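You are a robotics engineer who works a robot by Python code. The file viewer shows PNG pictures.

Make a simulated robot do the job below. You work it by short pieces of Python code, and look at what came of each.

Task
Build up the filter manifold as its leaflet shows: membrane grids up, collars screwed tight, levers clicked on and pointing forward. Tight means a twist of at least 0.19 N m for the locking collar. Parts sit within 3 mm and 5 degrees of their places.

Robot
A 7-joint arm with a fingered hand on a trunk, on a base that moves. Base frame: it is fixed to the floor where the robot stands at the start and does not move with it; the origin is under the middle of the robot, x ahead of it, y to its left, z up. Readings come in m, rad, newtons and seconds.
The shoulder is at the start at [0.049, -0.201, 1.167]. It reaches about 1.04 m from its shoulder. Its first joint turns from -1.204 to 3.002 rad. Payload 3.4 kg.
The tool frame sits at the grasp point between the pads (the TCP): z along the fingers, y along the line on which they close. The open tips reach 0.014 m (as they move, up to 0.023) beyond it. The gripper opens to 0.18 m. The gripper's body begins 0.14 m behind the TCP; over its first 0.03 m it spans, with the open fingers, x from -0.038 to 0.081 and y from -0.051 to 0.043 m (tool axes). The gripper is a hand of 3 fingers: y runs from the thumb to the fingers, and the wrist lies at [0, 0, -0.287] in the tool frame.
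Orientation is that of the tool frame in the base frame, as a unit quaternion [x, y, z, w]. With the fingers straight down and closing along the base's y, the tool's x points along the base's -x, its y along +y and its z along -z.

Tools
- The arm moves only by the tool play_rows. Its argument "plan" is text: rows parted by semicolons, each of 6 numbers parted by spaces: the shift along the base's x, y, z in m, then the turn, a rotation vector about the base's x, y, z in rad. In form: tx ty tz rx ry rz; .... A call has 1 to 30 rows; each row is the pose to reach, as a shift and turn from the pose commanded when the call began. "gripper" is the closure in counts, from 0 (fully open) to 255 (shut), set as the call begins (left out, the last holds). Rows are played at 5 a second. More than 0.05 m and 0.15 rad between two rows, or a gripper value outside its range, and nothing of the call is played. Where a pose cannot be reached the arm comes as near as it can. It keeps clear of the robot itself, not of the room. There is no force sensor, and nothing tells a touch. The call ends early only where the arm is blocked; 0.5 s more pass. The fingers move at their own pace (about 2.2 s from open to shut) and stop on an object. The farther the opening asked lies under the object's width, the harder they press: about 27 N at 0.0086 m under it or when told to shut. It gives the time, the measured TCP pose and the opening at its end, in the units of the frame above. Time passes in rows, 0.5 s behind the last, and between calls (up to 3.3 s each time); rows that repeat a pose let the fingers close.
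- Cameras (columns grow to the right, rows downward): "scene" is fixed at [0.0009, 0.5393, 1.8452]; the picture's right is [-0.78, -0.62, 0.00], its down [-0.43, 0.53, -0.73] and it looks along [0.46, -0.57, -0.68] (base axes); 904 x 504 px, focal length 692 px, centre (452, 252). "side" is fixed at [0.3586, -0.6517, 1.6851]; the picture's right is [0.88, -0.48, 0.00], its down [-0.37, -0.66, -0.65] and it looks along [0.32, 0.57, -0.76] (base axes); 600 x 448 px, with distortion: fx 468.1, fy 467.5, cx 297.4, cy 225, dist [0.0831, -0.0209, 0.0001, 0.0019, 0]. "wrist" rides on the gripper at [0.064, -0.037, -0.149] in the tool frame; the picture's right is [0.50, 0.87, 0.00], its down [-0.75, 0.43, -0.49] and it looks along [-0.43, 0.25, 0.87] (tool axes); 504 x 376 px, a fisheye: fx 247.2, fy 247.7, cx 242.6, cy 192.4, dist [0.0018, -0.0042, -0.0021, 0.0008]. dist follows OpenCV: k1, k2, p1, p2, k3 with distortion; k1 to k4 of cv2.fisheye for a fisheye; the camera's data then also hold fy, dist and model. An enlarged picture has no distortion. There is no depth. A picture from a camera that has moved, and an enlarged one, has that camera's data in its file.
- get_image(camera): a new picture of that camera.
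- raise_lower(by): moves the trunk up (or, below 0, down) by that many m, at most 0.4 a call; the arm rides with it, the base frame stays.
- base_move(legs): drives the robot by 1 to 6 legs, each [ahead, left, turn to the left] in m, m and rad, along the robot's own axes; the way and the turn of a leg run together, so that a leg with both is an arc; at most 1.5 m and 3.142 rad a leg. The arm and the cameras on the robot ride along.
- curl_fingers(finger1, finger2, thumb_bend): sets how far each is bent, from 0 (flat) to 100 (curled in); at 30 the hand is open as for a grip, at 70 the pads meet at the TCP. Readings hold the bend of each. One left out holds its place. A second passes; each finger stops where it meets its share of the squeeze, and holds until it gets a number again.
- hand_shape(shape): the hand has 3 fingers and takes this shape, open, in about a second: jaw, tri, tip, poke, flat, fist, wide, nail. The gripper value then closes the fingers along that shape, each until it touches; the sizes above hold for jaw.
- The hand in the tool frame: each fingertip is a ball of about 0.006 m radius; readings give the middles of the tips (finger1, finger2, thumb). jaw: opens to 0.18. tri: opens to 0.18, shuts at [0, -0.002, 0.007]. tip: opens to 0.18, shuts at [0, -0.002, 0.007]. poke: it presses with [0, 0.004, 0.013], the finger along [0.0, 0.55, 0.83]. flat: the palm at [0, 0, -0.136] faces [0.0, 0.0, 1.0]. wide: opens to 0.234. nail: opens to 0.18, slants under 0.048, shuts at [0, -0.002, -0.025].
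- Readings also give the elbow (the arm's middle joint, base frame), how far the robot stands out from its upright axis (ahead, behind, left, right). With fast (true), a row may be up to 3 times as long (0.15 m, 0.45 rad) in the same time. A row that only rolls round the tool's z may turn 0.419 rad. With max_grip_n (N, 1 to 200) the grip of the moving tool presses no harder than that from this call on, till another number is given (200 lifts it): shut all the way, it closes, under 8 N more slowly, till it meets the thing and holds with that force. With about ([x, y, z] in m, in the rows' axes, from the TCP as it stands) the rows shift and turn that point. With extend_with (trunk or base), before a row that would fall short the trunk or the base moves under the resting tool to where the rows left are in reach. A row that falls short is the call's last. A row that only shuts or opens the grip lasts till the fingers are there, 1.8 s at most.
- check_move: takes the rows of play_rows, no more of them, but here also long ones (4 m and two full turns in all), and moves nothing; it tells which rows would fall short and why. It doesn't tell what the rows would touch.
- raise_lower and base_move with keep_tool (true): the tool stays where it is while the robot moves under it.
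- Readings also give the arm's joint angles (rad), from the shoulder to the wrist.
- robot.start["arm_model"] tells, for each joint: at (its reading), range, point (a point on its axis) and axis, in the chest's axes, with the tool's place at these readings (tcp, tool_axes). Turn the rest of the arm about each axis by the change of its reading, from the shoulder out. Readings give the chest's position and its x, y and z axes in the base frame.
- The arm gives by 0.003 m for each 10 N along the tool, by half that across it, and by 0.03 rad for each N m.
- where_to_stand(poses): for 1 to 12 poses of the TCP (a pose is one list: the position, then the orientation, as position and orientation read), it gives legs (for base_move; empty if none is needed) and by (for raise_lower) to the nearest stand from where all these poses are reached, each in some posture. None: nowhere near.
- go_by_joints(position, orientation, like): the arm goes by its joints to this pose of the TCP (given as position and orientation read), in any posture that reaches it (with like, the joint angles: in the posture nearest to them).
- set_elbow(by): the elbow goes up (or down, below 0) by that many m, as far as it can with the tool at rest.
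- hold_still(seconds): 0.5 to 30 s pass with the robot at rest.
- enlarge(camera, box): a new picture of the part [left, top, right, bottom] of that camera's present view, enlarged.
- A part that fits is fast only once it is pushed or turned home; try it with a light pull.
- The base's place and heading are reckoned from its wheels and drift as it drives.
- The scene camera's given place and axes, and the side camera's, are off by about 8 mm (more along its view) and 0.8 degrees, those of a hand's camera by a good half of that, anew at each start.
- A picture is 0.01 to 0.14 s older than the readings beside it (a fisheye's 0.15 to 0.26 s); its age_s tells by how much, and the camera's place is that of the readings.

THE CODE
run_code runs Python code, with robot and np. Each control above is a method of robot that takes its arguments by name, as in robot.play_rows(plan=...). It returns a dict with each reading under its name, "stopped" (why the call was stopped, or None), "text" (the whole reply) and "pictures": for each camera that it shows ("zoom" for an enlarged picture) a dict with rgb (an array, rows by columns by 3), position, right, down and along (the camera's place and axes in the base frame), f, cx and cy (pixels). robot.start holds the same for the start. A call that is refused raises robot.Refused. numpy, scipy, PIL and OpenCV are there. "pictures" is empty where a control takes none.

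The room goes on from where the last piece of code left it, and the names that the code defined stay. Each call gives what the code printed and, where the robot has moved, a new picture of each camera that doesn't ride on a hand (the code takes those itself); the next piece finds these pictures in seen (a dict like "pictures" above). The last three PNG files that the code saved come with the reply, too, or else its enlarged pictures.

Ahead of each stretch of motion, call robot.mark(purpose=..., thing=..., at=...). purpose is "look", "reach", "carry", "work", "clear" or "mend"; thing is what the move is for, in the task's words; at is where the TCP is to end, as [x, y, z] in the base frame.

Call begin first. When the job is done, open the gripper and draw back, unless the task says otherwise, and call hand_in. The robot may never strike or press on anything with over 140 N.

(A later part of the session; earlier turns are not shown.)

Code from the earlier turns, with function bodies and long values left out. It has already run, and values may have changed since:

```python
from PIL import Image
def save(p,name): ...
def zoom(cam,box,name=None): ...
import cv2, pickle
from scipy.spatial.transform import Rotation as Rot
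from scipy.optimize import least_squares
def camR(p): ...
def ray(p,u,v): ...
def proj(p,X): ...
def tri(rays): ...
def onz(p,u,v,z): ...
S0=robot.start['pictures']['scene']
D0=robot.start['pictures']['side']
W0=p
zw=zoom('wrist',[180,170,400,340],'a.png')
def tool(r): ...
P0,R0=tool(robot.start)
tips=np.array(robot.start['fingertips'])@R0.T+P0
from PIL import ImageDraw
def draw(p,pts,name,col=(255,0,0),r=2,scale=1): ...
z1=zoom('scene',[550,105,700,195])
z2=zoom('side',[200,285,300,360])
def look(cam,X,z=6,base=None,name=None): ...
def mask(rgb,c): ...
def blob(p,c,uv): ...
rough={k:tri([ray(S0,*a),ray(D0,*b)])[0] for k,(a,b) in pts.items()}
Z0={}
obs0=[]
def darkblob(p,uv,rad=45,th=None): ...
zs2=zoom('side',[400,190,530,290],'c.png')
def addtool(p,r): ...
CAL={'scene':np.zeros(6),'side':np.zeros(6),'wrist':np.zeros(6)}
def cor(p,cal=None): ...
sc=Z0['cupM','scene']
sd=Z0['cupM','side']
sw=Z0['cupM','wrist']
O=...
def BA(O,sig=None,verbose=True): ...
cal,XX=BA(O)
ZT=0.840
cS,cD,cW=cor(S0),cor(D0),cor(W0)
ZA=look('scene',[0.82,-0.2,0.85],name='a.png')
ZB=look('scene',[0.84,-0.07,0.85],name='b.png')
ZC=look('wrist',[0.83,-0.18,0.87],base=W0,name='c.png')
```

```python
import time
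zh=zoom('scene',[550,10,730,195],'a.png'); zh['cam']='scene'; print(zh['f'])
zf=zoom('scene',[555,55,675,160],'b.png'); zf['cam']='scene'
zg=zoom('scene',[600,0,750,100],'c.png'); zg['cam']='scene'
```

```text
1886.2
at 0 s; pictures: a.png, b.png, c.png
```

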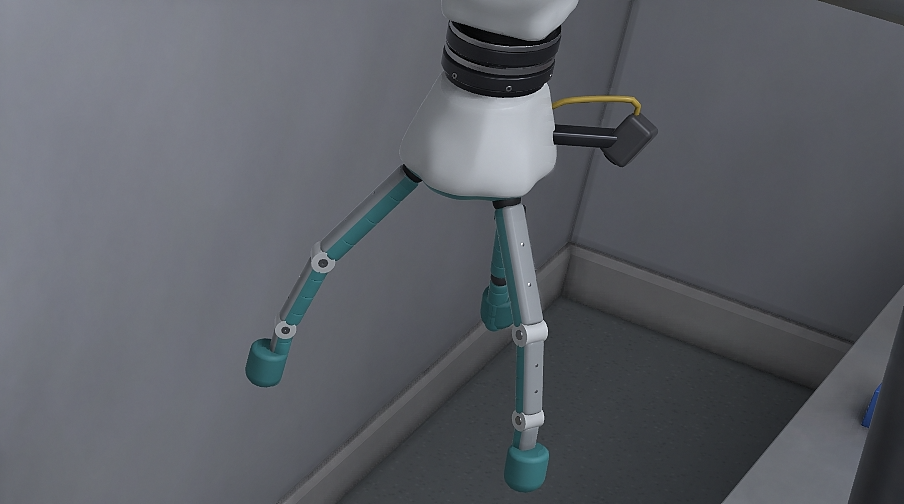

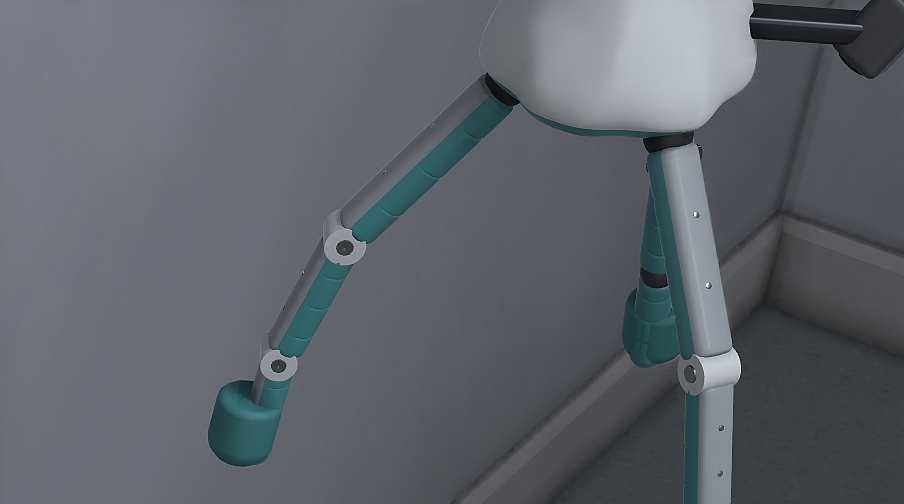

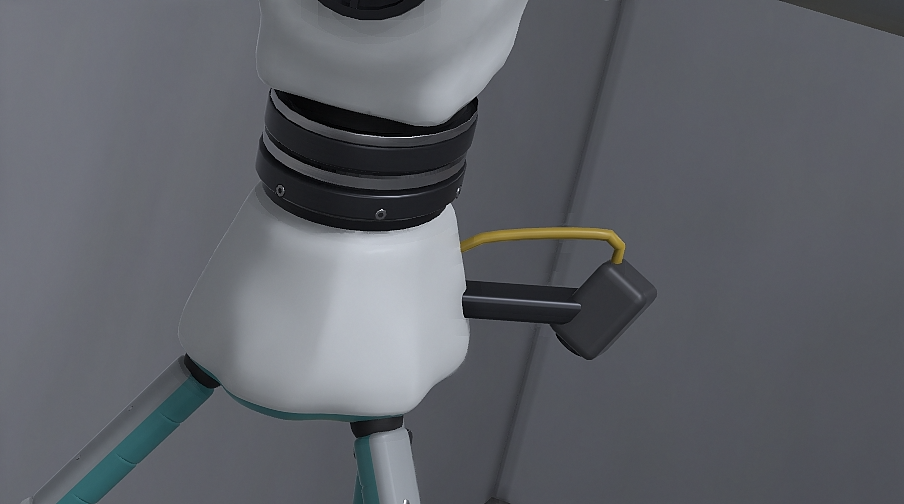

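```python
def onplane(p,u,v,X0,n):
    o,d=ray(p,u,v); return o+d*((X0-o)@n)/(d@n)
er=R0@np.array([-np.cos(np.pi/6),np.sin(np.pi/6),0]); ez=R0[:,2]; en=np.cross(er,ez)
if (np.array(S0['position'])-P0)@en<0: en=-en
for n,uv,off in [('base',(503,88),0),('pip',(345,247),.008),('dip',(278,366),.007),('capbot',(240,465),0),('capout',(209,430),0),('capin',(278,430),0),('captop',(237,382),0),('palmout',(481,50),0)]:
    X=onplane(cor(zf),*uv,P0+en*off,en)-P0; print(n,round(X@er,4),round(X@ez,4))
for n,uv in [('camout',(656,292)),('camtop',(620,260)),('cambot',(590,358)),('palm',(468,345)),('fl_l',(257,165)),('fl_r',(470,185)),('w_l',(257,70)),('w_r',(525,10))]:
    X=onplane(cor(zg),*uv,P0,en)-P0; print(n,round(X@er,4),round(X@ez,4))
# generic circle fitting
def samp(img,uv):
    return cv2.remap(img,uv[...,0].astype(np.float32),uv[...,1].astype(np.float32),cv2.INTER_CUBIC,borderMode=cv2.BORDER_REPLICATE)
def circ(c,r,a): return np.stack([c[0]+r*np.cos(a),c[1]+r*np.sin(a),c[2]+0*a],1)
def drawc(p,circs,name,scale=2,box=None):
    im=Image.fromarray(p['rgb']).resize((p['rgb'].shape[1]*scale,p['rgb'].shape[0]*scale),Image.LANCZOS);d=ImageDraw.Draw(im)
    q=cor(p)
    for c,r in circs:
        for u,v in (proj(q,circ(c,r,np.linspace(0,2*np.pi,60)))+.5)*scale-.5: d.ellipse([u-1,v-1,u+1,v+1],fill=(255,255,0))
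    if box: im=im.crop([b*scale for b in box])
    im.save(name)
def width(p,u1,v1,u2,v2,X):
    q=cor(p);o,d1=ray(q,u1,v1);_,d2=ray(q,u2,v2);L=np.linalg.norm(np.array(X)-o);return L*np.linalg.norm(d1-d2)
print('cup od',width(ZB,346,290,516,275,XX['holeM']))
print('fun od',width(ZA,693,150,805,148,[.70,-.26,.93]),'flange',width(ZA,694,325,816,325,[.70,-.26,.845]),'id',width(ZA,700,150,797,148,[.70,-.26,.93]))
print('lever hub',width(ZA,287,108,337,106,[.89,-.23,.855]))
print('fun top',tri([ray(cor(ZA),749,149),ray(cor(Z0['fun1','side']),*proj(Z0['fun1','side'],rough['fun1'])[0])]))
save(Z0['fun1','side'],'a.png');save(Z0['lid2','side'],'b.png');save(Z0['col3','side'],'c.png')
```

```text
base 0.0382 -0.1336
pip 0.0812 -0.0753
dip 0.0974 -0.0258
capbot 0.105 0.0213
capout 0.1177 0.0075
capin 0.0935 0.0052
captop 0.1102 -0.0135
palmout 0.0475 -0.1465
camout -0.0897 -0.1692
camtop -0.0769 -0.1787
cambot -0.076 -0.1464
palm -0.0392 -0.1479
fl_l 0.034 -0.2011
fl_r -0.0284 -0.1991
w_l 0.0393 -0.23
w_r -0.032 -0.2524
cup od 0.05142874991708246
fun od 0.037768428809110494 flange 0.04282855995721585 id 0.03271239982536497
lever hub 0.01811094356592574
fun top (array([ 0.7007, -0.2537,  0.9291]), [np.float64(0.005578539432294831), np.float64(0.0055785394322947456)])
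at 0 s; pictures: a.png, b.png, c.png
```

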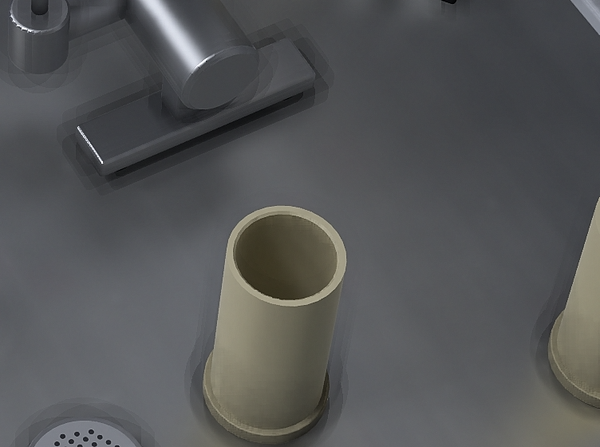

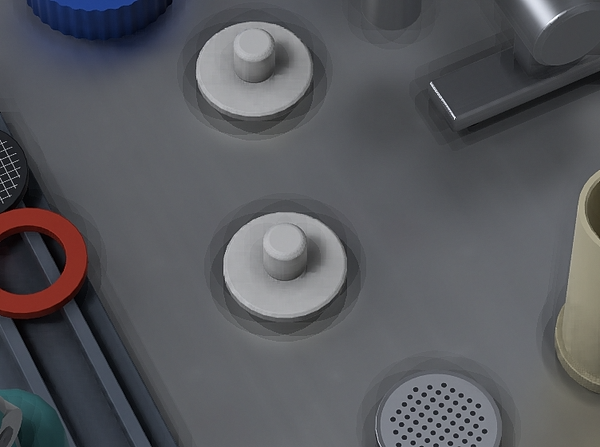

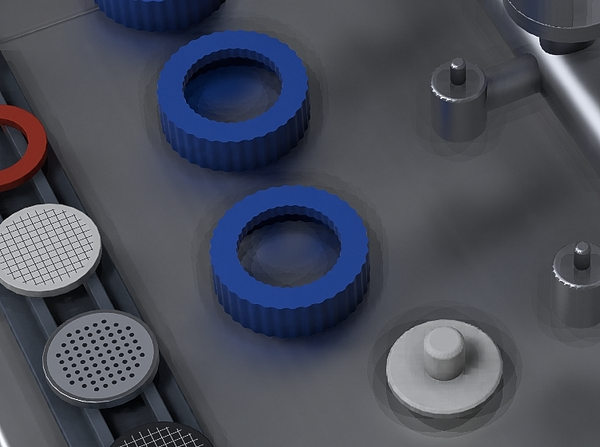

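```python
def edges(p,q,c,r,ang,w,sig=0.8,sign=0,thr=2.0):
    img=cv2.GaussianBlur(p['rgb'].astype(np.float32),(0,0),sig)
    uv=proj(q,circ(c,r,ang)); t=proj(q,circ(c,r,ang+1e-3))-uv; t/=np.linalg.norm(t,axis=1)[:,None]
    n=np.stack([t[:,1],-t[:,0]],1); cc=proj(q,c)[0]; n*=np.sign(((uv-cc)*n).sum(1))[:,None]
    s=np.arange(-w-1,w+1.01,0.25)
    prof=0
    for dt in (-1,0,1): prof=prof+samp(img,uv[:,None]+n[:,None]*s[None,:,None]+dt*t[:,None])/3
    g=(prof[:,4:]-prof[:,:-4]); ss=s[2:-2]
    G=np.linalg.norm(g,axis=2) if sign==0 else sign*g.sum(2)/1.732
    out=[];H,W=img.shape[:2]
    for i in range(len(ang)):
        if not(3<uv[i,0]<W-3 and 3<uv[i,1]<H-3): continue
        j=np.argmax(G[i])
        if j==0 or j==len(ss)-1 or G[i,j]<thr: continue
        a,b,cg=G[i,j-1:j+2]; d=0.5*(a-cg)/(a-2*b+cg-1e-9)
        out.append(uv[i]+n[i]*(ss[j]+d*.25))
    return np.array(out).reshape(-1,2)
def rays(q,uv):
    if q.get('model'): return np.array([ray(q,*x)[1] for x in uv])
    d=np.stack([(uv[:,0]-q['cx'])/q['f'],(uv[:,1]-q['cy'])/q['f'],np.ones(len(uv))],1)@camR(q); return d
def circres(q,uv,c,r):
    # signed pixel distance of edge points from the projected circle
    o=np.array(q['position']);d=rays(q,uv);X=o+d*((c[2]-o[2])/d[:,2])[:,None]
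    a=np.arctan2(X[:,1]-c[1],X[:,0]-c[0]);u0=proj(q,circ(c,r,a));t=proj(q,circ(c,r,a+1e-3))-u0;t/=np.linalg.norm(t,axis=1)[:,None]
    e=uv-u0;return e[:,0]*t[:,1]-e[:,1]*t[:,0]
def arcs(p,c,side,n=90):
    a=np.linspace(0,2*np.pi,n,endpoint=False)
    if side=='all': return a
    a0=np.arctan2(c[1]-p['position'][1],c[0]-p['position'][0])
    return (a0 if side=='far' else a0+np.pi)+np.linspace(-1.5,1.5,n//2)
def fitc(ps,c,r,fixz=False,fixr=False,ws=(7,4,2.5,2),side='all',sign=0,ret=False):
    c=np.array(c,float);qs=[cor(p) for p in ps]
    for w in ws:
        E=[edges(p,q,c,r,arcs(q,c,side),w,sign=sign) for p,q in zip(ps,qs)]
        c0,r0=c.copy(),r
        def un(x): return np.array([x[0],x[1],c0[2] if fixz else x[2]]),(r0 if fixr else x[3])
        f=lambda x:np.concatenate([circres(q,e,*un(x)) for q,e in zip(qs,E) if len(e)]+[(x-np.r_[c0,r0])*10])
        s=least_squares(f,np.r_[c,r],loss='cauchy',f_scale=max(.4,w/5),x_scale=1e-3);c,r=un(s.x)
    e=f(s.x)[:-4]
    if ret: return c,r,[(p,ee[np.abs(circres(q,ee,c,r))<1.0]) for p,q,ee in zip(ps,qs,E) if len(ee)]
    return c,r,round(float(np.median(abs(e))),2),round(float((abs(e)<1).mean()),2)
M={}
for k in ['gas1','gas2','gas3','green']:
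    ps=[Z0[k,'scene'],Z0[k,'side']]
    M[k]=fitc(ps,XX[k]+[0,0,.002],.021);print(k,M[k])
    if k!='green': print('  inner',fitc(ps,M[k][0],.0135,fixz=True))
for k,uv in [('sup1',(344,421)),('white',(392,377)),('sup2',(414,357)),('black',(434,339))]:
    ps=[Z0[k,'scene'],Z0[k,'side']];M[k]=fitc(ps,onz(cS,*uv,.8585),.021,ws=(10,6,4,2.5,2));print(k,M[k])
k='sup3';ps=[Z0[k,'scene'],Z0[k,'side']];M[k]=fitc(ps,onz(cS,446,271,.846),.021,ws=(10,6,4,2.5,2));print(k,M[k])
for k,uv in [('col1',(299,393)),('col2',(336,364)),('col3',(375,338))]:
    ps=[Z0[k,'scene'],Z0[k,'side']];M[k]=fitc(ps,onz(cS,*uv,.860),.03,ws=(12,8,4,2.5,2));print(k,M[k]); print('  inner',fitc(ps,M[k][0],.0195,fixz=True))
k='fun1';ps=[Z0[k,'scene'],Z0[k,'side']];M[k]=fitc(ps,tri([ray(cor(ZA),749,149),ray(cor(ps[1]),285,256)])[0],.0188,ws=(4,2.5,2));print(k,M[k],fitc(ps,M[k][0],.016,ws=(4,2.5,2)))
for k in 'LMR':
    ps=[Z0['cup'+k,'scene'],Z0['cup'+k,'side']]
    M['cup'+k]=fitc(ps,XX['hole'+k]+[0,0,.018],.0257,ws=(6,4,2.5,2));print(k,M['cup'+k],fitc(ps,M['cup'+k][0],.0228,ws=(3,2.5,2)))
drawc(Z0['cupM','scene'],[(M['cupM'][0],M['cupM'][1]),(M['cupM'][0],.0228),(XX['holeM'],M['cupM'][1])],'a.png',3,(320,120,620,420))
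drawc(Z0['gas2','side'],[(M['gas2'][0],M['gas2'][1]),(M['gas2'][0]-[0,0,.004],M['gas2'][1])],'b.png',3,(150,100,450,400))
drawc(Z0['col3','side'],[(M['col3'][0],M['col3'][1]),(M['col3'][0]-[0,0,.02],M['col3'][1])],'c.png',3,(150,100,450,400))
```

```text
gas1 (array([0.5315, 0.0756, 0.8579]), np.float64(0.021309886075612423), 0.22, 0.99)
  inner (array([0.5314, 0.0756, 0.8579]), np.float64(0.014061150428102789), 0.24, 0.99)
gas2 (array([ 0.5294, -0.1386,  0.8583]), np.float64(0.021270086000070743), 0.13, 0.98)
  inner (array([ 0.5294, -0.1386,  0.8583]), np.float64(0.01404330351168978), 0.08, 1.0)
gas3 (array([ 0.5076, -0.3315,  0.8586]), np.float64(0.021234423146108516), 0.2, 0.99)
  inner (array([ 0.5076, -0.3315,  0.8586]), np.float64(0.01404993092451216), 0.19, 1.0)
green (array([ 0.6882, -0.3397,  0.8461]), np.float64(0.021317884938343815), 0.16, 0.92)
sup1 (array([0.5337, 0.1325, 0.8566]), np.float64(0.021342365728289295), 0.2, 0.83)
white (array([0.5298, 0.0182, 0.858 ]), np.float64(0.021285512962173465), 0.25, 0.99)
sup2 (array([ 0.5275, -0.0391,  0.8576]), np.float64(0.02058088381362204), 0.38, 0.77)
black (array([ 0.5291, -0.094 ,  0.8585]), np.float64(0.01809272483415312), 0.86, 0.56)
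sup3 (array([ 0.6264, -0.2569,  0.8449]), np.float64(0.020593476484063802), 0.42, 0.73)
col1 (array([0.6323, 0.1415, 0.8597]), np.float64(0.029942504288048084), 0.49, 0.78)
  inner (array([0.6322, 0.1415, 0.8597]), np.float64(0.019899845123760813), 0.45, 0.89)
col2 (array([0.6272, 0.0575, 0.8599]), np.float64(0.029936568086980184), 0.46, 0.83)
  inner (array([0.6272, 0.0576, 0.8599]), np.float64(0.01989360436378424), 0.33, 0.97)
col3 (array([ 0.6113, -0.0273,  0.86  ]), np.float64(0.02991231080906913), 0.5, 0.92)
  inner (array([ 0.6112, -0.0273,  0.86  ]), np.float64(0.019880898293588002), 0.28, 0.99)
fun1 (array([ 0.6975, -0.2564,  0.9247]), np.float64(0.01908797247003557), 0.24, 0.99) (array([ 0.6974, -0.2564,  0.9239]), np.float64(0.01625782160103418), 0.28, 0.93)
L (array([0.7435, 0.089 , 0.9432]), np.float64(0.025614514478705615), 0.19, 0.95) (array([0.7436, 0.089 , 0.9432]), np.float64(0.02233647828932965), 0.17, 0.9)
M (array([ 0.7406, -0.0116,  0.9433]), np.float64(0.025611632985047678), 0.16, 0.95) (array([ 0.7406, -0.0116,  0.9433]), np.float64(0.022346523889191307), 0.16, 0.97)
R (array([ 0.7377, -0.1122,  0.9434]), np.float64(0.02560445979360288), 0.15, 0.96) (array([ 0.7377, -0.1122,  0.9434]), np.float64(0.022355795071811888), 0.21, 0.91)
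at 0 s; pictures: a.png, b.png, c.png
```

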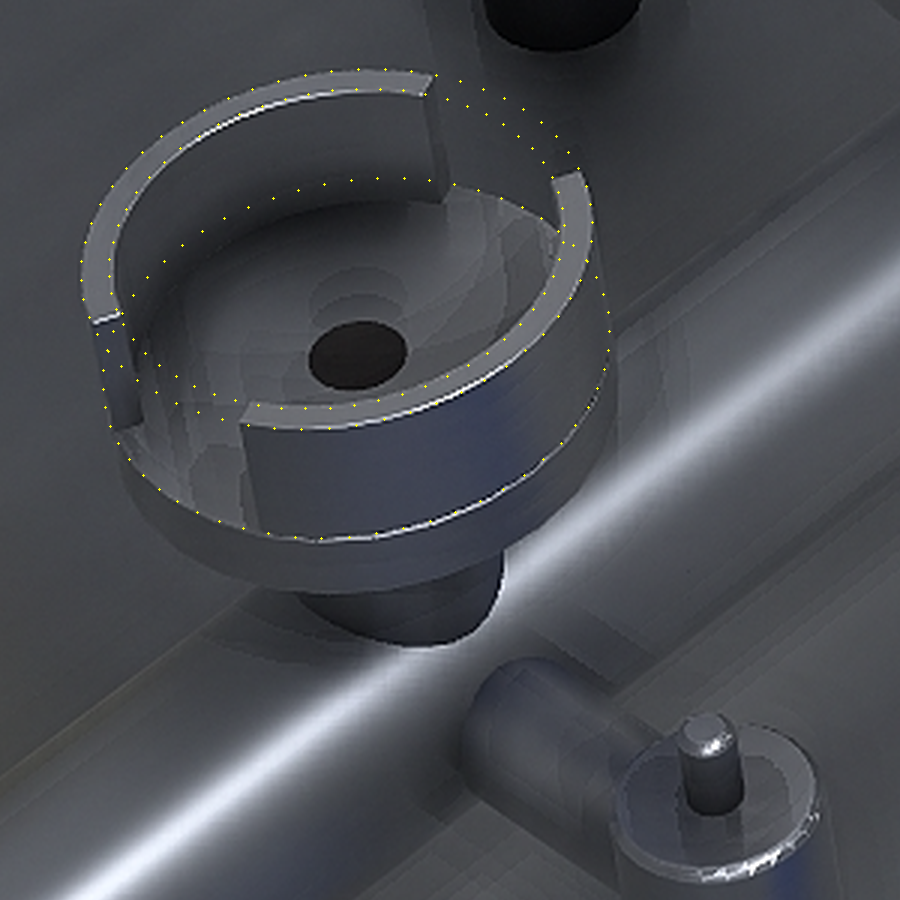

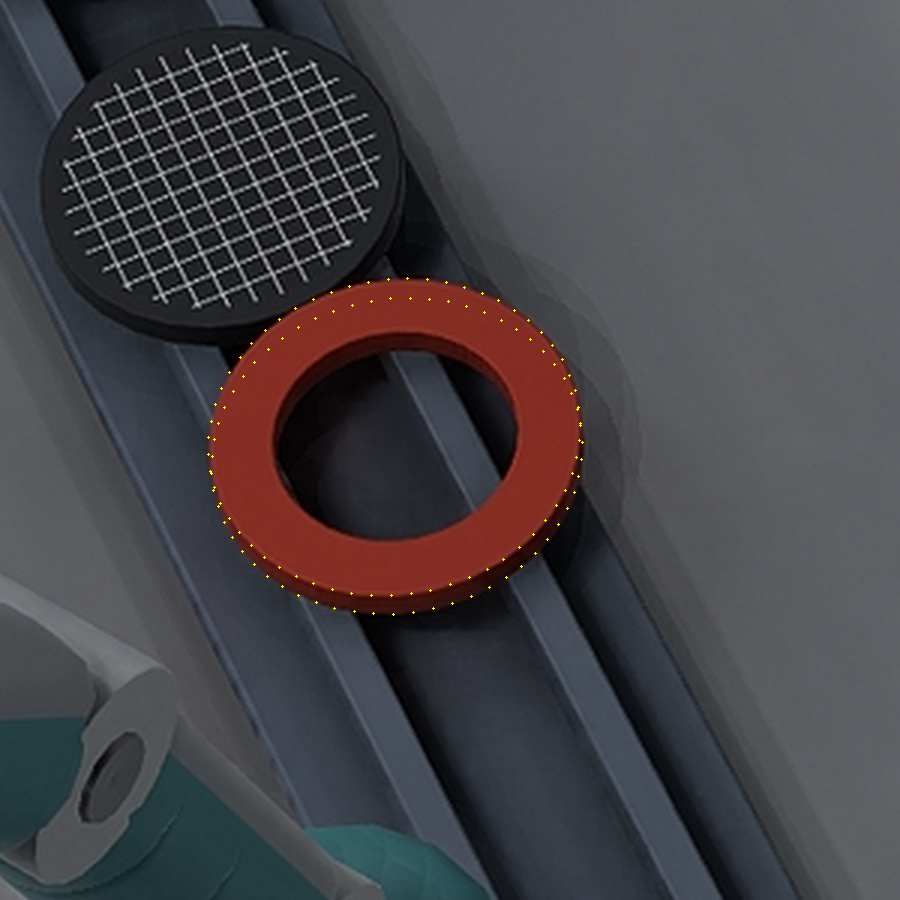

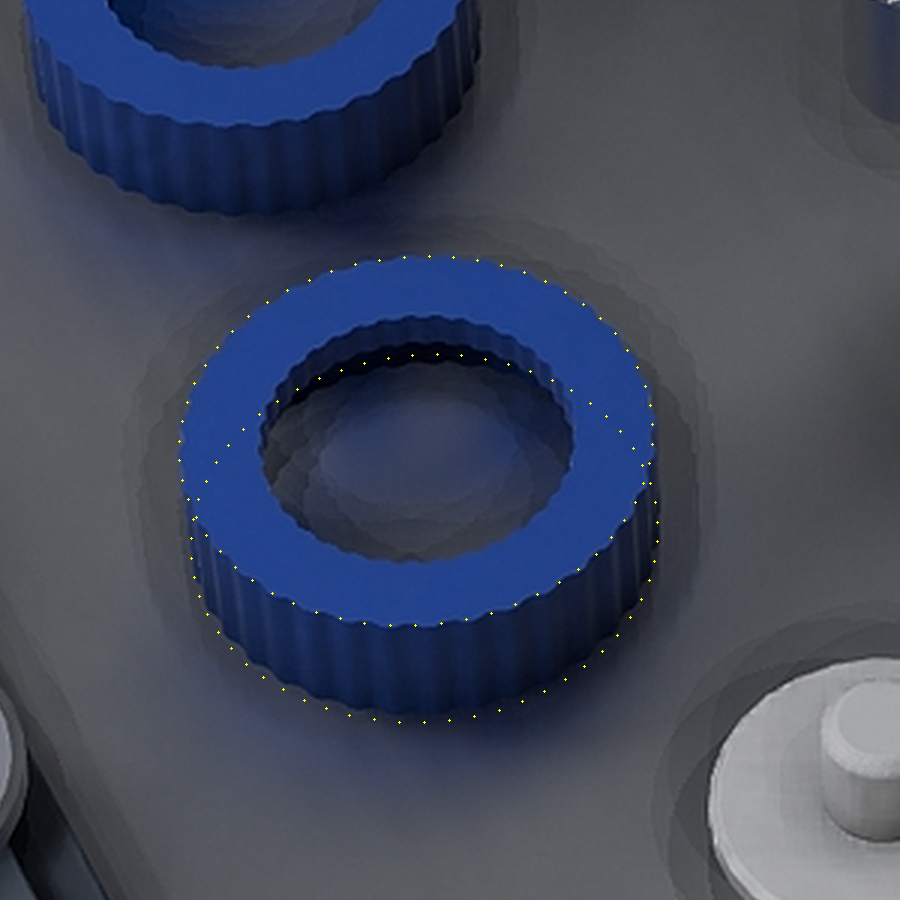

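```python
def crop(p,box,name,scale=4):
    im=Image.fromarray(p['rgb']).crop(box); im=im.resize((im.width*scale,im.height*scale),Image.BICUBIC)
    a=np.array(im).astype(float); a=(255*(a/255)**0.6).astype(np.uint8); Image.fromarray(a).save(name)
crop(ZA,(150,70,430,400),'a.png',3)
ZLc=look('side',[0.62,-0.335,0.85]);crop(ZLc,(200,130,400,330),'b.png',4)
ZLb=Z0['cupR','side'];crop(ZLb,(440,240,600,360),'c.png',5)
for uv in [(297,79),(349,116),(338,18),(328,62)]: print(onz(cW,*uv,0.04))
for uv in [(562,291),(357,478)]: print('door',onz(cS,*uv,0.83))
for uv in [(537,268),(345,478),(375,188),(165,300)]: print('top',onz(cS,*uv,0.842))
```

```text
[ 0.2037 -0.1901  0.04  ]
[0.2017 0.1699 0.04  ]
[-0.2096 -0.1878  0.04  ]
[ 0.0309 -0.1029  0.04  ]
door [ 0.4162 -0.3709  0.83  ]
door [0.459  0.1855 0.83  ]
top [ 0.4865 -0.385   0.842 ]
top [0.4684 0.2013 0.842 ]
top [ 0.9332 -0.3777  0.842 ]
top [1.0149 0.1442 0.842 ]
at 0 s; pictures: a.png, b.png, c.png
```

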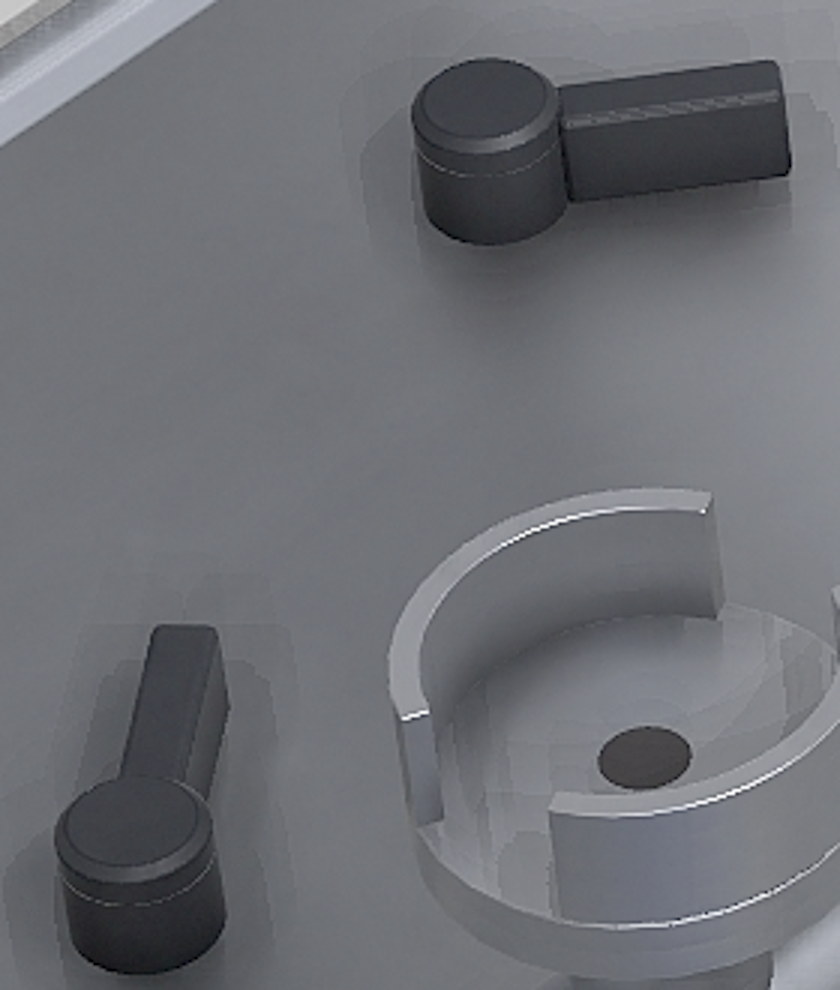

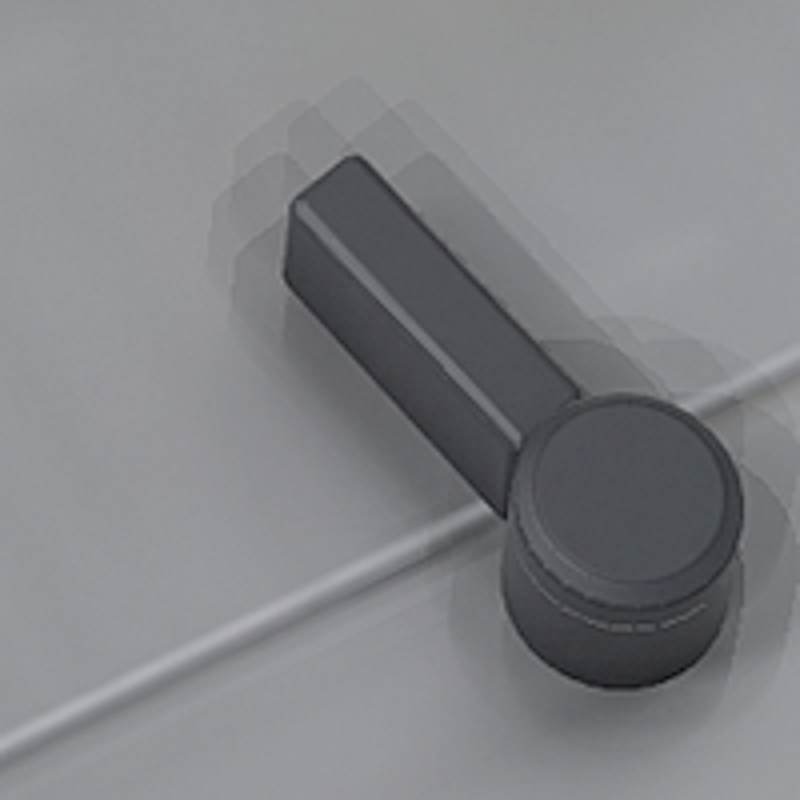

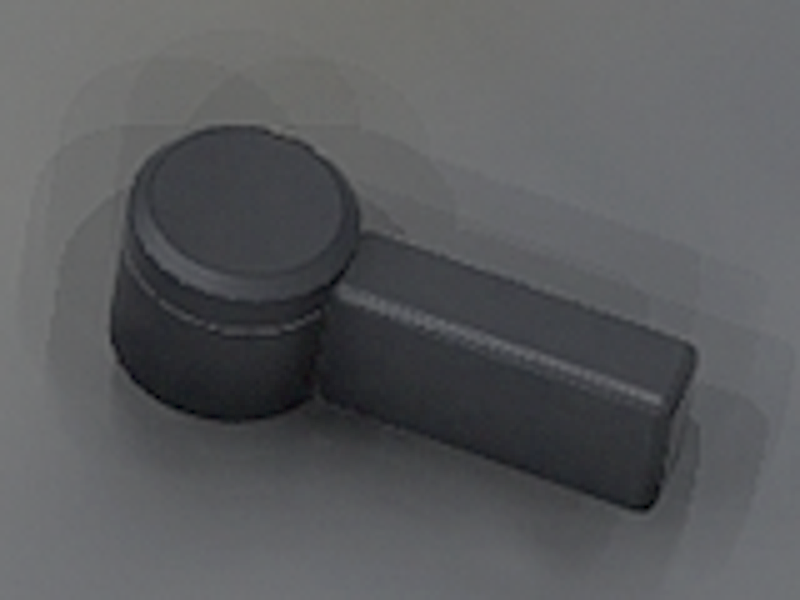

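```python
def uc(u,v,box,s): return ((u+.5)/s-.5+box[0],(v+.5)/s-.5+box[1])
bA=(150,70);bC=(200,130);bB=(440,240)
cA,cLb,cLc=cor(ZA),cor(ZLb),cor(ZLc)
hB=tri([ray(cA,*uc(135,820,bA,3)),ray(cLb,*uc(245,198,bB,5))]);print('hubB top',hB)
eB=tri([ray(cA,*uc(184,627,bA,3)),ray(cLb,*uc(682,372,bB,5))]);print('endB top',eB, np.linalg.norm((eB[0]-hB[0])[:2]),np.degrees(np.arctan2(*(eB[0]-hB[0])[1::-1])))
zt=hB[0][2];ze=eB[0][2]
hA=onz(cA,*uc(486,99,bA,3),zt);eA=onz(cA,*uc(778,77,bA,3),ze);print('A',hA,eA,np.linalg.norm((eA-hA)[:2]),np.degrees(np.arctan2(*(eA-hA)[1::-1])))
hC=onz(cLc,*uc(628,490,bC,4),zt);eC=onz(cLc,*uc(327,180,bC,4),ze);print('C',hC,eC,np.linalg.norm((eC-hC)[:2]),np.degrees(np.arctan2(*(eC-hC)[1::-1])))
print('hub R',fitc([ZA,ZLb],hB[0]-[0,0,.0015],.009,ws=(3,2,2)))
print('hub bottom',fitc([ZA,ZLb],[hB[0][0],hB[0][1],.842],.009,ws=(4,2,2),side='near'))
print('blade w',width(ZLc,*uc(412,328,bC,4),*uc(465,280,bC,4),eC))
for k in 'LMR':
    c=XX['stem'+k]
    ps=[look('scene',c),look('side',c)]
    M['valve'+k]=fitc(ps,[c[0],c[1],.893],.0105,ws=(5,3,2));print('valve',k,M['valve'+k])
    if k=='M': psM=ps
crop(psM[0],(380,190,520,330),'a.png',6);crop(psM[1],(230,160,370,300),'b.png',6)
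pl=[Z0['lid2','scene'],Z0['lid2','side']]
for k,uv in [('lid1',(390,311)),('lid2',(428,294))]:
    ps=[Z0[k,'scene'],Z0[k,'side']];M[k]=fitc(ps,onz(cS,*uv,.851),.020,ws=(12,8,4,2.5,2));print(k,M[k])
crop(Z0['lid2','scene'],(330,160,530,330),'c.png',5)
```

```text
hubB top (array([ 0.8329, -0.1184,  0.8581]), [np.float64(0.00038555338975377403), np.float64(0.0003855533897539154)])
endB top (array([ 0.8541, -0.1469,  0.8552]), [np.float64(0.00036253485126661126), np.float64(0.0003625348512662537)]) 0.03562424854103755 -53.29735216026105
A [ 0.89   -0.2349  0.8581] [ 0.8674 -0.2623  0.8552] 0.035507186440092715 -129.58276483385754
C [ 0.6279 -0.3459  0.8581] [ 0.6218 -0.3112  0.8552] 0.03524873107768132 99.85900865295588
hub R (array([ 0.8334, -0.1182,  0.8562]), np.float64(0.008827931566348084), 0.38, 0.89)
hub bottom (array([ 0.8333, -0.1183,  0.8412]), np.float64(0.008764654743431083), 0.22, 0.95)
blade w 0.005642085954991378
valve L (array([0.697 , 0.0896, 0.8929]), np.float64(0.010043324259343234), 0.52, 0.7)
valve M (array([ 0.6938, -0.0102,  0.8929]), np.float64(0.010732525665056574), 0.54, 0.73)
valve R (array([ 0.6902, -0.1111,  0.8939]), np.float64(0.010358553096598425), 0.44, 0.69)
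lid1 (array([ 0.6393, -0.1   ,  0.852 ]), np.float64(0.021499851914536038), 0.16, 0.93)
lid2 (array([ 0.6093, -0.1796,  0.8522]), np.float64(0.021521079557340707), 0.13, 0.98)
at 0 s; pictures: a.png, b.png, c.png
```

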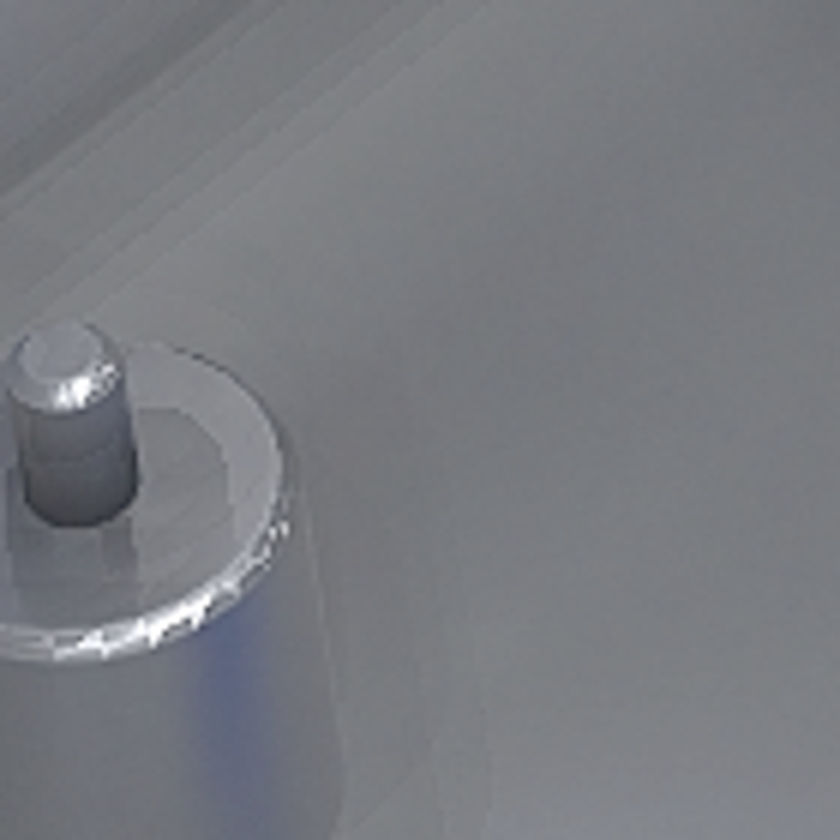

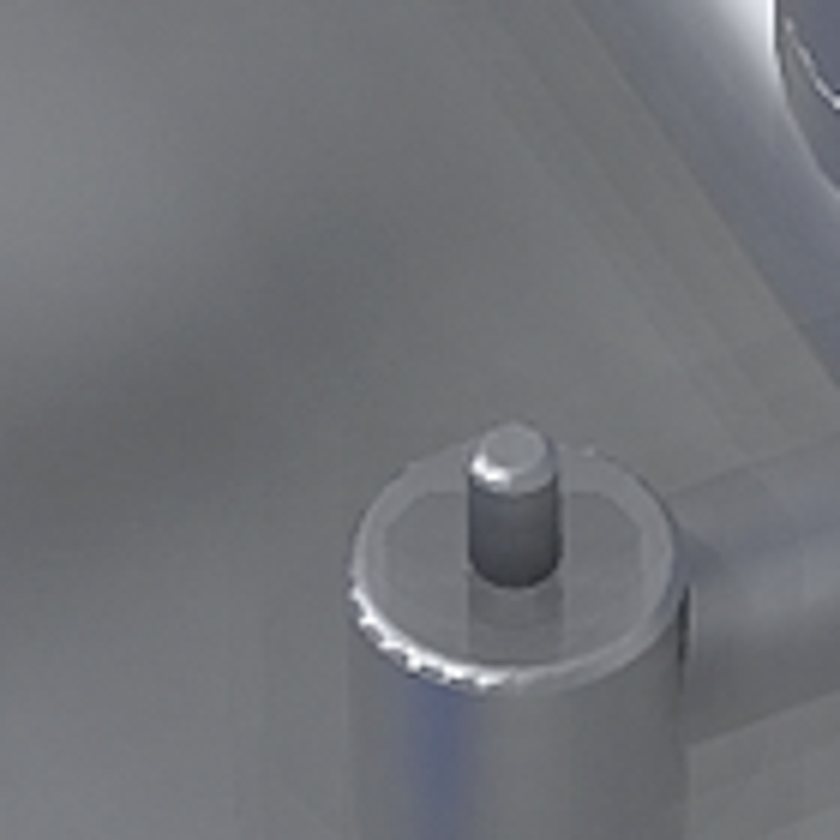

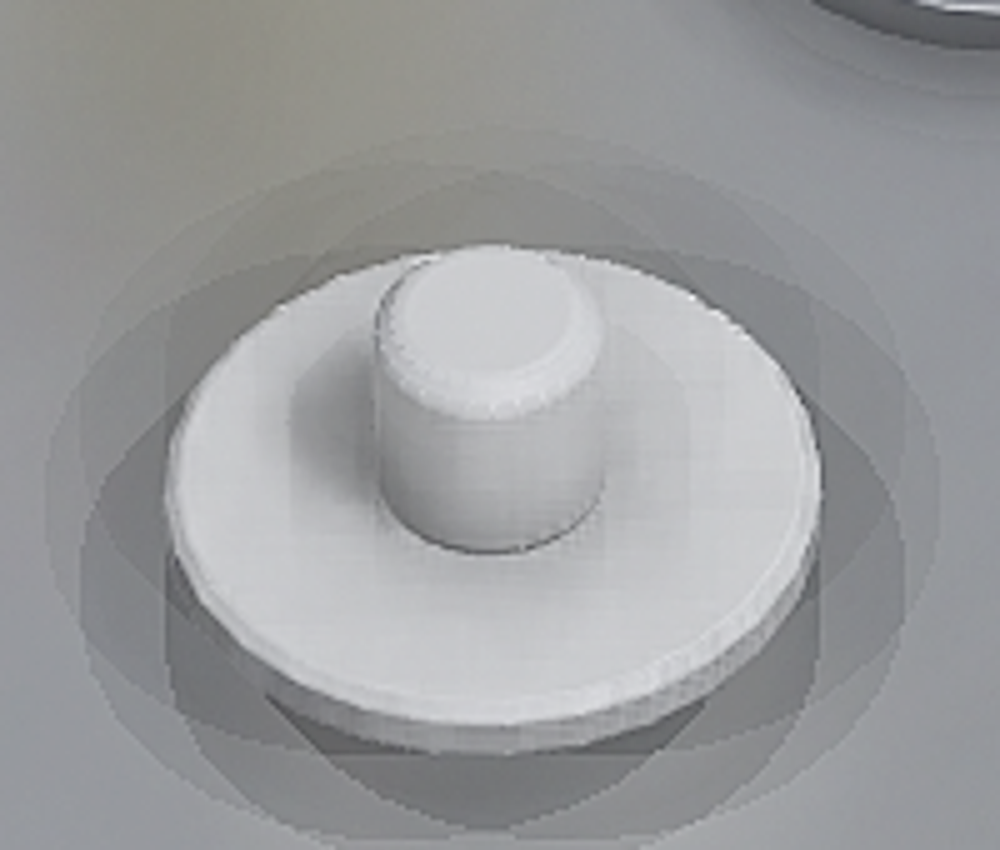

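```python
AM=robot.start['arm_model'];Q0=np.array(AM['at']);AP=np.array(AM['point']);AA=np.array(AM['axis']);AA/=np.linalg.norm(AA,axis=1)[:,None];QR=np.array(AM['range'])
def orth(Rm): u,_,vt=np.linalg.svd(Rm);return u@vt
CH0=(np.array(robot.start['chest position']),orth(np.array(robot.start['chest axes']).T))
TA=orth(np.array(AM['tool_axes']).T)
def fk(q,ch):
    Rm=np.eye(3);t=np.zeros(3);P=[]
    for i in range(7):
        P.append(Rm@AP[i]+t)
        Ri=Rot.from_rotvec(AA[i]*(q[i]-Q0[i])).as_matrix(); t=t+Rm@(AP[i]-Ri@AP[i]);Rm=Rm@Ri
    return ch[1]@(Rm@np.array(AM['tcp'])+t)+ch[0], ch[1]@Rm@TA, np.array(P)@ch[1].T+ch[0]
print(fk(Q0,CH0),P0)
def ik(P,Rm,ch,q0,wq=0.02):
    def f(q):
        p,r,_=fk(q,ch);return np.r_[(p-P)*10,Rot.from_matrix(r@Rm.T).as_rotvec()*3,wq*(q-q0)]
    s=least_squares(f,np.clip(q0,QR[:,0]+1e-3,QR[:,1]-1e-3),bounds=(QR[:,0],QR[:,1]));return s.x,np.linalg.norm(f(s.x)[:6])
def Rz(a): return Rot.from_rotvec([0,0,np.radians(a)]).as_matrix()
def ori(head=180,tilt=0,roll=0):
    # head: direction from TCP to wrist (deg); roll 0: thumb on the wrist's side (below when tilted)
    Rv=np.array([[0,1,0],[1,0,0],[0,0,-1.]])  # columns x=(0,1,0), y=(1,0,0), z=down
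    return Rz(head-180)@Rot.from_rotvec([0,-np.radians(tilt),0]).as_matrix()@Rv@Rz(roll)
print(ori(180,30,0))
def quat(Rm): return Rot.from_matrix(Rm).as_quat().tolist()
tests=[('levC',[.628,-.346,.856],ori(100,0,0)),('levC2',[.628,-.346,.856],ori(280,0,0)),('stemL',[.696,.088,.91],ori(180,20,0)),('cupL',[.7435,.089,1.1],ori(180,0,0)),('cupL',[.7435,.089,.95],ori(180,0,0)),('cupL120',[.7435,.089,.95],ori(180,0,120)),('cupL-120',[.7435,.089,.95],ori(180,0,-120)),('sup1',[.534,.132,.86],ori(180,0,0)),('gas3',[.508,-.33,.86],ori(180,0,0)),('levA',[.89,-.235,.85],ori(200,50,0)),('lid3',[.928,-.129,.86],ori(215,60,0)),('fun3',[.911,-.04,.89],ori(180,70,0))]
for dx,dy,dz in [(0,0,0),(.1,0,0),(.1,.1,0),(.1,.1,-.1)]:
    ch=(CH0[0]+[dx,dy,dz],CH0[1]);print(dx,dy,dz)
    for n,P,Rm in tests:
        q,e=ik(np.array(P),Rm,ch,Q0);print('  ',n,np.round(q,2),round(e,3),np.round(fk(q,ch)[2][3],2))
print(robot.where_to_stand(poses=[list(P)+quat(Rm) for n,P,Rm in tests])['text'])
```

```text
(array([ 0.3491, -0.4203,  1.1806]), array([[-1.    ,  0.0002,  0.0004],
       [ 0.0002,  1.    , -0.0046],
       [-0.0004, -0.0046, -1.    ]]), array([[ 0.0477, -0.1255,  1.1678],
       [ 0.0478, -0.2005,  1.1678],
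       [ 0.0236, -0.284 ,  1.2436],
       [-0.0015, -0.4824,  1.4271],
       [ 0.112 , -0.4992,  1.455 ],
       [ 0.3489, -0.419 ,  1.4678],
       [ 0.349 , -0.4193,  1.4127]])) [ 0.3531 -0.427   1.1776]
[[ 0.     0.866  0.5  ]
 [ 1.     0.     0.   ]
 [ 0.     0.5   -0.866]]
0 0 0
   levC [-0.86  2.48  0.52  1.64  2.1  -0.98  1.94] 0.001 [ 0.32 -0.42  1.33]
   levC2 [-0.85  2.56  0.21  1.33 -0.65  0.94  1.45] 0.0 [ 0.33 -0.41  1.33]
   stemL [-1.15  2.57  1.16  2.02  1.28 -0.96  1.53] 1.233 [ 0.37 -0.39  1.26]
   cupL [-0.84  2.57  0.71  1.39 -0.34  0.85  3.  ] 2.592 [ 0.33 -0.39  1.35]
   cupL [-1.06  2.57  0.73  1.4  -0.4   0.69  3.  ] 2.435 [ 0.36 -0.39  1.28]
   cupL120 [-1.15  2.57  1.22  1.45 -1.23  1.05 -0.26] 1.806 [ 0.37 -0.38  1.26]
   cupL-120 [-1.15  2.57  1.22  1.45 -1.23  1.05  1.84] 1.806 [ 0.37 -0.38  1.26]
   sup1 [-1.15  2.57  1.19  2.19  1.59 -0.98  1.59] 1.391 [ 0.37 -0.38  1.26]
   gas3 [-0.54  2.57 -0.16  1.81 -0.46  0.65  3.  ] 0.294 [ 0.26 -0.41  1.41]
   levA [-1.15  2.57  0.5   1.36  0.8  -0.02  1.4 ] 0.296 [ 0.37 -0.4   1.25]
   lid3 [-1.15  2.57  0.7   1.46  2.11  0.08 -0.11] 0.792 [ 0.37 -0.39  1.25]
   fun3 [-1.15  2.57  0.67  1.67  0.02 -0.63  2.28] 1.304 [ 0.37 -0.39  1.25]
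0.1 0 0
   levC [-0.6   2.44  0.27  2.02  2.03 -0.81  2.09] 0.001 [ 0.36 -0.44  1.38]
   levC2 [-0.64  2.42  0.13  1.69 -0.88  0.85  1.63] 0.0 [ 0.37 -0.45  1.36]
   stemL [-1.15  2.57  1.2   2.2   1.26 -1.08  1.69] 0.957 [ 0.47 -0.38  1.26]
   cupL [-0.64  2.57  0.53  1.67 -0.2   0.76  3.  ] 2.425 [ 0.39 -0.4   1.4 ]
   cupL [-0.88  2.57  0.54  1.7  -0.25  0.55  3.  ] 2.267 [ 0.44 -0.4   1.33]
   cupL120 [-1.15  2.57  1.27  1.58 -1.27  1.14 -0.11] 1.385 [ 0.47 -0.38  1.27]
   cupL-120 [-1.15  2.57  1.27  1.58 -1.27  1.14  1.99] 1.384 [ 0.47 -0.38  1.27]
   sup1 [-1.15  2.57  1.22  2.37  1.56 -1.01  1.77] 1.235 [ 0.47 -0.38  1.26]
   gas3 [-0.35  2.57 -0.37  2.11 -0.53  0.48  3.  ] 0.292 [ 0.31 -0.42  1.44]
   levA [-1.11  2.38  0.48  1.54 -0.37 -0.12  2.42] 0.001 [ 0.43 -0.46  1.24]
   lid3 [-1.15  2.56  0.54  1.43 -0.98 -0.21  3.  ] 0.411 [ 0.47 -0.4   1.25]
   fun3 [-1.15  2.57  0.65  1.88  0.01 -0.87  2.3 ] 0.868 [ 0.47 -0.39  1.25]
0.1 0.1 0
   levC [-0.49  2.57 -0.47  2.14  0.81  0.04  3.  ] 0.917 [ 0.34 -0.32  1.42]
   levC2 [-0.6   2.26  0.06  1.55 -0.9   0.94  1.42] 0.0 [ 0.33 -0.4   1.34]
   stemL [-0.69  2.57  0.26  2.02 -0.28  0.09  3.  ] 1.54 [ 0.4  -0.3   1.38]
   cupL [-0.59  2.57  0.46  1.53 -0.3   0.97  3.  ] 1.959 [ 0.38 -0.3   1.41]
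   cupL [-0.8   2.57  0.44  1.6  -0.31  0.72  3.  ] 1.806 [ 0.42 -0.3   1.35]
   cupL120 [-1.15  2.57  1.25  1.48 -1.27  1.29 -0.21] 0.764 [ 0.47 -0.28  1.27]
   cupL-120 [-1.15  2.57  1.25  1.48 -1.27  1.29  1.89] 0.764 [ 0.47 -0.28  1.27]
   sup1 [-1.15  2.57  1.2   2.35  1.6  -1.14  1.72] 0.511 [ 0.47 -0.28  1.26]
   gas3 [-0.33  2.57 -0.51  2.01 -0.49  0.51  2.86] 0.0 [ 0.3  -0.32  1.44]
   levA [-1.15  2.19  0.56  1.52  0.1  -0.01  1.77] 0.054 [ 0.38 -0.4   1.22]
   lid3 [-1.09  2.57  0.34  1.54  1.82  0.41  0.23] 0.003 [ 0.46 -0.3   1.26]
   fun3 [-1.15  2.57  0.53  1.8  -0.08 -0.89  2.43] 0.322 [ 0.47 -0.3   1.25]
0.1 0.1 -0.1
   levC [-0.25  2.57 -0.57  2.22  0.74  0.05  3.  ] 1.343 [ 0.28 -0.32  1.35]
   levC2 [-0.4   2.29  0.05  1.53 -0.86  1.13  1.4 ] 0.0 [ 0.3  -0.39  1.28]
   stemL [-0.47  2.57  0.24  2.02 -0.25  0.28  3.  ] 1.604 [ 0.35 -0.3   1.33]
   cupL [-0.5   2.57  0.51  1.43 -0.31  1.15  3.  ] 2.101 [ 0.36 -0.3   1.33]
   cupL [-0.65  2.57  0.44  1.57 -0.3   0.88  3.  ] 1.901 [ 0.39 -0.3   1.29]
   cupL120 [-1.15  2.57  1.47  1.41 -1.3   1.51 -0.21] 0.785 [ 0.47 -0.28  1.17]
   cupL-120 [-1.15  2.57  1.47  1.41 -1.3   1.51  1.89] 0.785 [ 0.47 -0.28  1.17]
   sup1 [-1.15  2.57  1.49  2.29  1.82 -1.39  1.69] 0.379 [ 0.47 -0.28  1.17]
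   gas3 [-0.07  2.57 -0.48  1.97 -0.58  0.81  2.94] 0.0 [ 0.23 -0.32  1.37]
   levA [-0.86  2.23  0.37  1.51 -0.23  0.14  2.22] 0.0 [ 0.37 -0.4   1.19]
   lid3 [-1.15  2.25  0.74  1.52  0.44  0.13  1.32] 0.003 [ 0.4  -0.39  1.13]
   fun3 [-1.06  2.57  0.63  1.87  0.11 -0.95  2.26] 0.001 [ 0.46 -0.29  1.18]
legs: [[0.15, 0.15, 0.0]]
by: 0.0
at 0 s; pictures: scene, side
```

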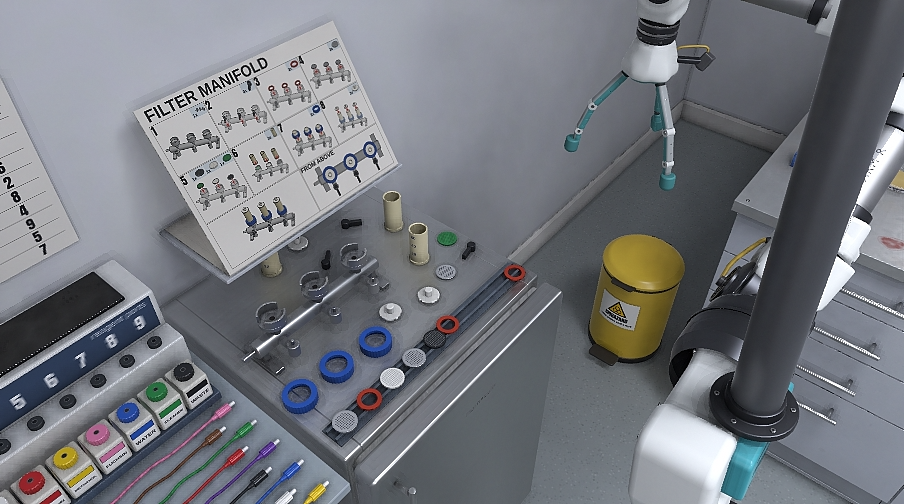

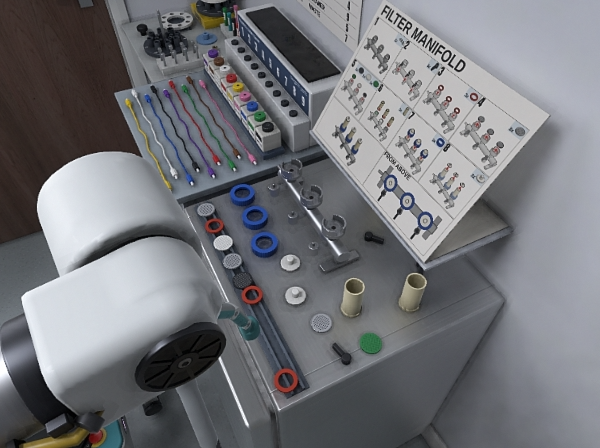

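```python
rng=np.random.default_rng(0)
def ik_multi(P,Rm,ch,n=14):
    out=[]
    for i in range(n):
        q0=np.array([rng.uniform(.3,2.6),rng.uniform(0,1.2),rng.uniform(-2,2),1.2,rng.uniform(-2,2),rng.uniform(-1.5,1.5),rng.uniform(-2,2)])
        q,e=ik(np.array(P),Rm,ch,q0,0.003)
        if e<0.003: out.append((np.min(np.minimum(q-QR[:,0],QR[:,1]-q)),q))
    return sorted(out,key=lambda t:-t[0])
for dx,dy,dz in [(.1,0.05,0)]:
    ch=(CH0[0]+[dx,dy,dz],CH0[1]);print(dx,dy,dz)
    for n,P,Rm in tests:
        o=ik_multi(P,Rm,ch)
        print(n)
        for m,q in o[:3]: print('    ',round(m,2),np.round(q,2),np.round(fk(q,ch)[2][3],2))
```

```text
0.1 0.05 0
levC
     0.56 [ 1.82  1.22 -1.84  1.58 -1.52  1.45 -1.39] [ 0.31 -0.5   1.18]
     0.51 [ 1.69  1.23 -1.66  1.58 -1.57  1.5  -1.39] [ 0.31 -0.5   1.17]
     0.44 [ 1.49  1.25 -1.43  1.98  1.51 -1.57  2.12] [ 0.3  -0.51  1.15]
levC2
     0.52 [ 1.74  1.25 -1.72  1.98  1.56 -1.49 -1.02] [ 0.3  -0.51  1.17]
     0.51 [ 1.7   1.23 -1.68  1.58 -1.56  1.49  1.75] [ 0.31 -0.5   1.17]
     0.33 [ 1.2   1.22 -1.08  1.98  1.45 -1.67 -1.03] [ 0.3  -0.5   1.11]
stemL
     0.66 [ 1.98  0.32 -1.9   1.62 -1.62  1.23 -1.83] [ 0.51 -0.24  1.27]
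     0.5 [ 1.92  0.37 -1.86  2.01  1.34 -1.32  1.68] [ 0.51 -0.26  1.25]
     0.46 [ 1.68  0.4  -1.61  2.    1.22 -1.55  1.61] [ 0.51 -0.27  1.17]
cupL
     0.37 [ 2.17  0.14 -1.76  1.23  2.08 -1.64  1.06] [ 0.49 -0.17  1.35]
     0.37 [ 2.17  0.14 -1.76  1.23  2.07 -1.64  1.06] [ 0.49 -0.17  1.35]
     0.23 [ 2.02  0.16 -1.52  1.25  1.87 -1.78  1.13] [ 0.51 -0.18  1.3 ]
cupL
     0.46 [ 1.86  0.19 -1.75  1.03 -1.33  1.55 -2.33] [ 0.53 -0.19  1.24]
     0.44 [ 1.85  0.2  -1.72  1.03 -1.36  1.57 -2.32] [ 0.53 -0.19  1.23]
     0.16 [ 1.58  0.2  -1.26  1.44  1.44 -1.85  1.21] [ 0.53 -0.2   1.14]
cupL120
     0.37 [ 1.78  0.2  -1.59  1.02 -1.47  1.63 -0.22] [ 0.53 -0.19  1.21]
     0.0 [ 2.24  0.   -2.57  1.12 -0.52  1.16 -0.48] [ 0.49 -0.13  1.35]
     0.0 [ 2.24  0.   -2.57  1.12 -0.52  1.16 -0.48] [ 0.49 -0.13  1.35]
cupL-120
     0.12 [ 2.19  0.05 -2.44  1.1  -0.66  1.21  1.67] [ 0.49 -0.15  1.34]
     0.07 [ 1.5   0.16 -1.14  1.44  1.33 -1.94 -0.91] [ 0.53 -0.18  1.12]
     0.0 [ 1.44  0.1  -0.87  1.05 -2.15  2.01  1.79] [ 0.53 -0.16  1.1 ]
sup1
     0.64 [ 1.91  0.23 -1.91  1.73 -1.38  1.26 -1.71] [ 0.52 -0.21  1.25]
     0.51 [ 2.04  0.19 -2.06  1.74 -1.25  1.12 -1.75] [ 0.51 -0.19  1.29]
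     0.44 [ 1.62  0.28 -1.57  1.73 -1.62  1.57 -1.69] [ 0.53 -0.22  1.15]
gas3
     0.36 [ 2.2   1.46 -2.2   1.98 -1.56  1.46 -2.64] [ 0.22 -0.53  1.19]
     0.36 [ 1.23  1.48 -1.16  1.98 -1.62  1.56 -2.64] [ 0.21 -0.53  1.15]
     0.36 [ 0.99  1.46 -0.9   1.98 -1.64  1.59 -2.64] [ 0.21 -0.53  1.14]
levA
     0.8 [ 1.47  1.05 -1.75  1.71  0.8  -0.47  0.79] [ 0.36 -0.47  1.12]
     0.8 [ 1.36  1.05 -1.6   1.71  0.83 -0.53  0.71] [ 0.36 -0.47  1.1 ]
     0.8 [ 1.32  1.04 -1.54  1.71  0.84 -0.55  0.68] [ 0.36 -0.47  1.09]
lid3
     0.94 [ 0.87  0.72 -0.78  1.58  1.04 -0.69 -0.05] [ 0.38 -0.39  0.97]
     0.93 [ 0.89  0.73 -0.82  1.58  1.05 -0.67 -0.04] [ 0.38 -0.39  0.97]
     0.93 [ 1.01  0.81 -1.05  1.58  1.07 -0.54  0.07] [ 0.38 -0.41  1.01]
fun3
     0.84 [ 0.85  0.48 -1.09  1.67 -0.24 -1.06  1.26] [ 0.4  -0.3   0.92]
     0.78 [ 0.73  0.38 -0.9   1.66 -0.29 -1.03  1.08] [ 0.38 -0.27  0.88]
     0.32 [ 0.5  -0.08 -0.36  1.64 -0.41 -0.91  0.46] [ 0.33 -0.11  0.83]
at 0 s; pictures: none, as the robot has not moved
```

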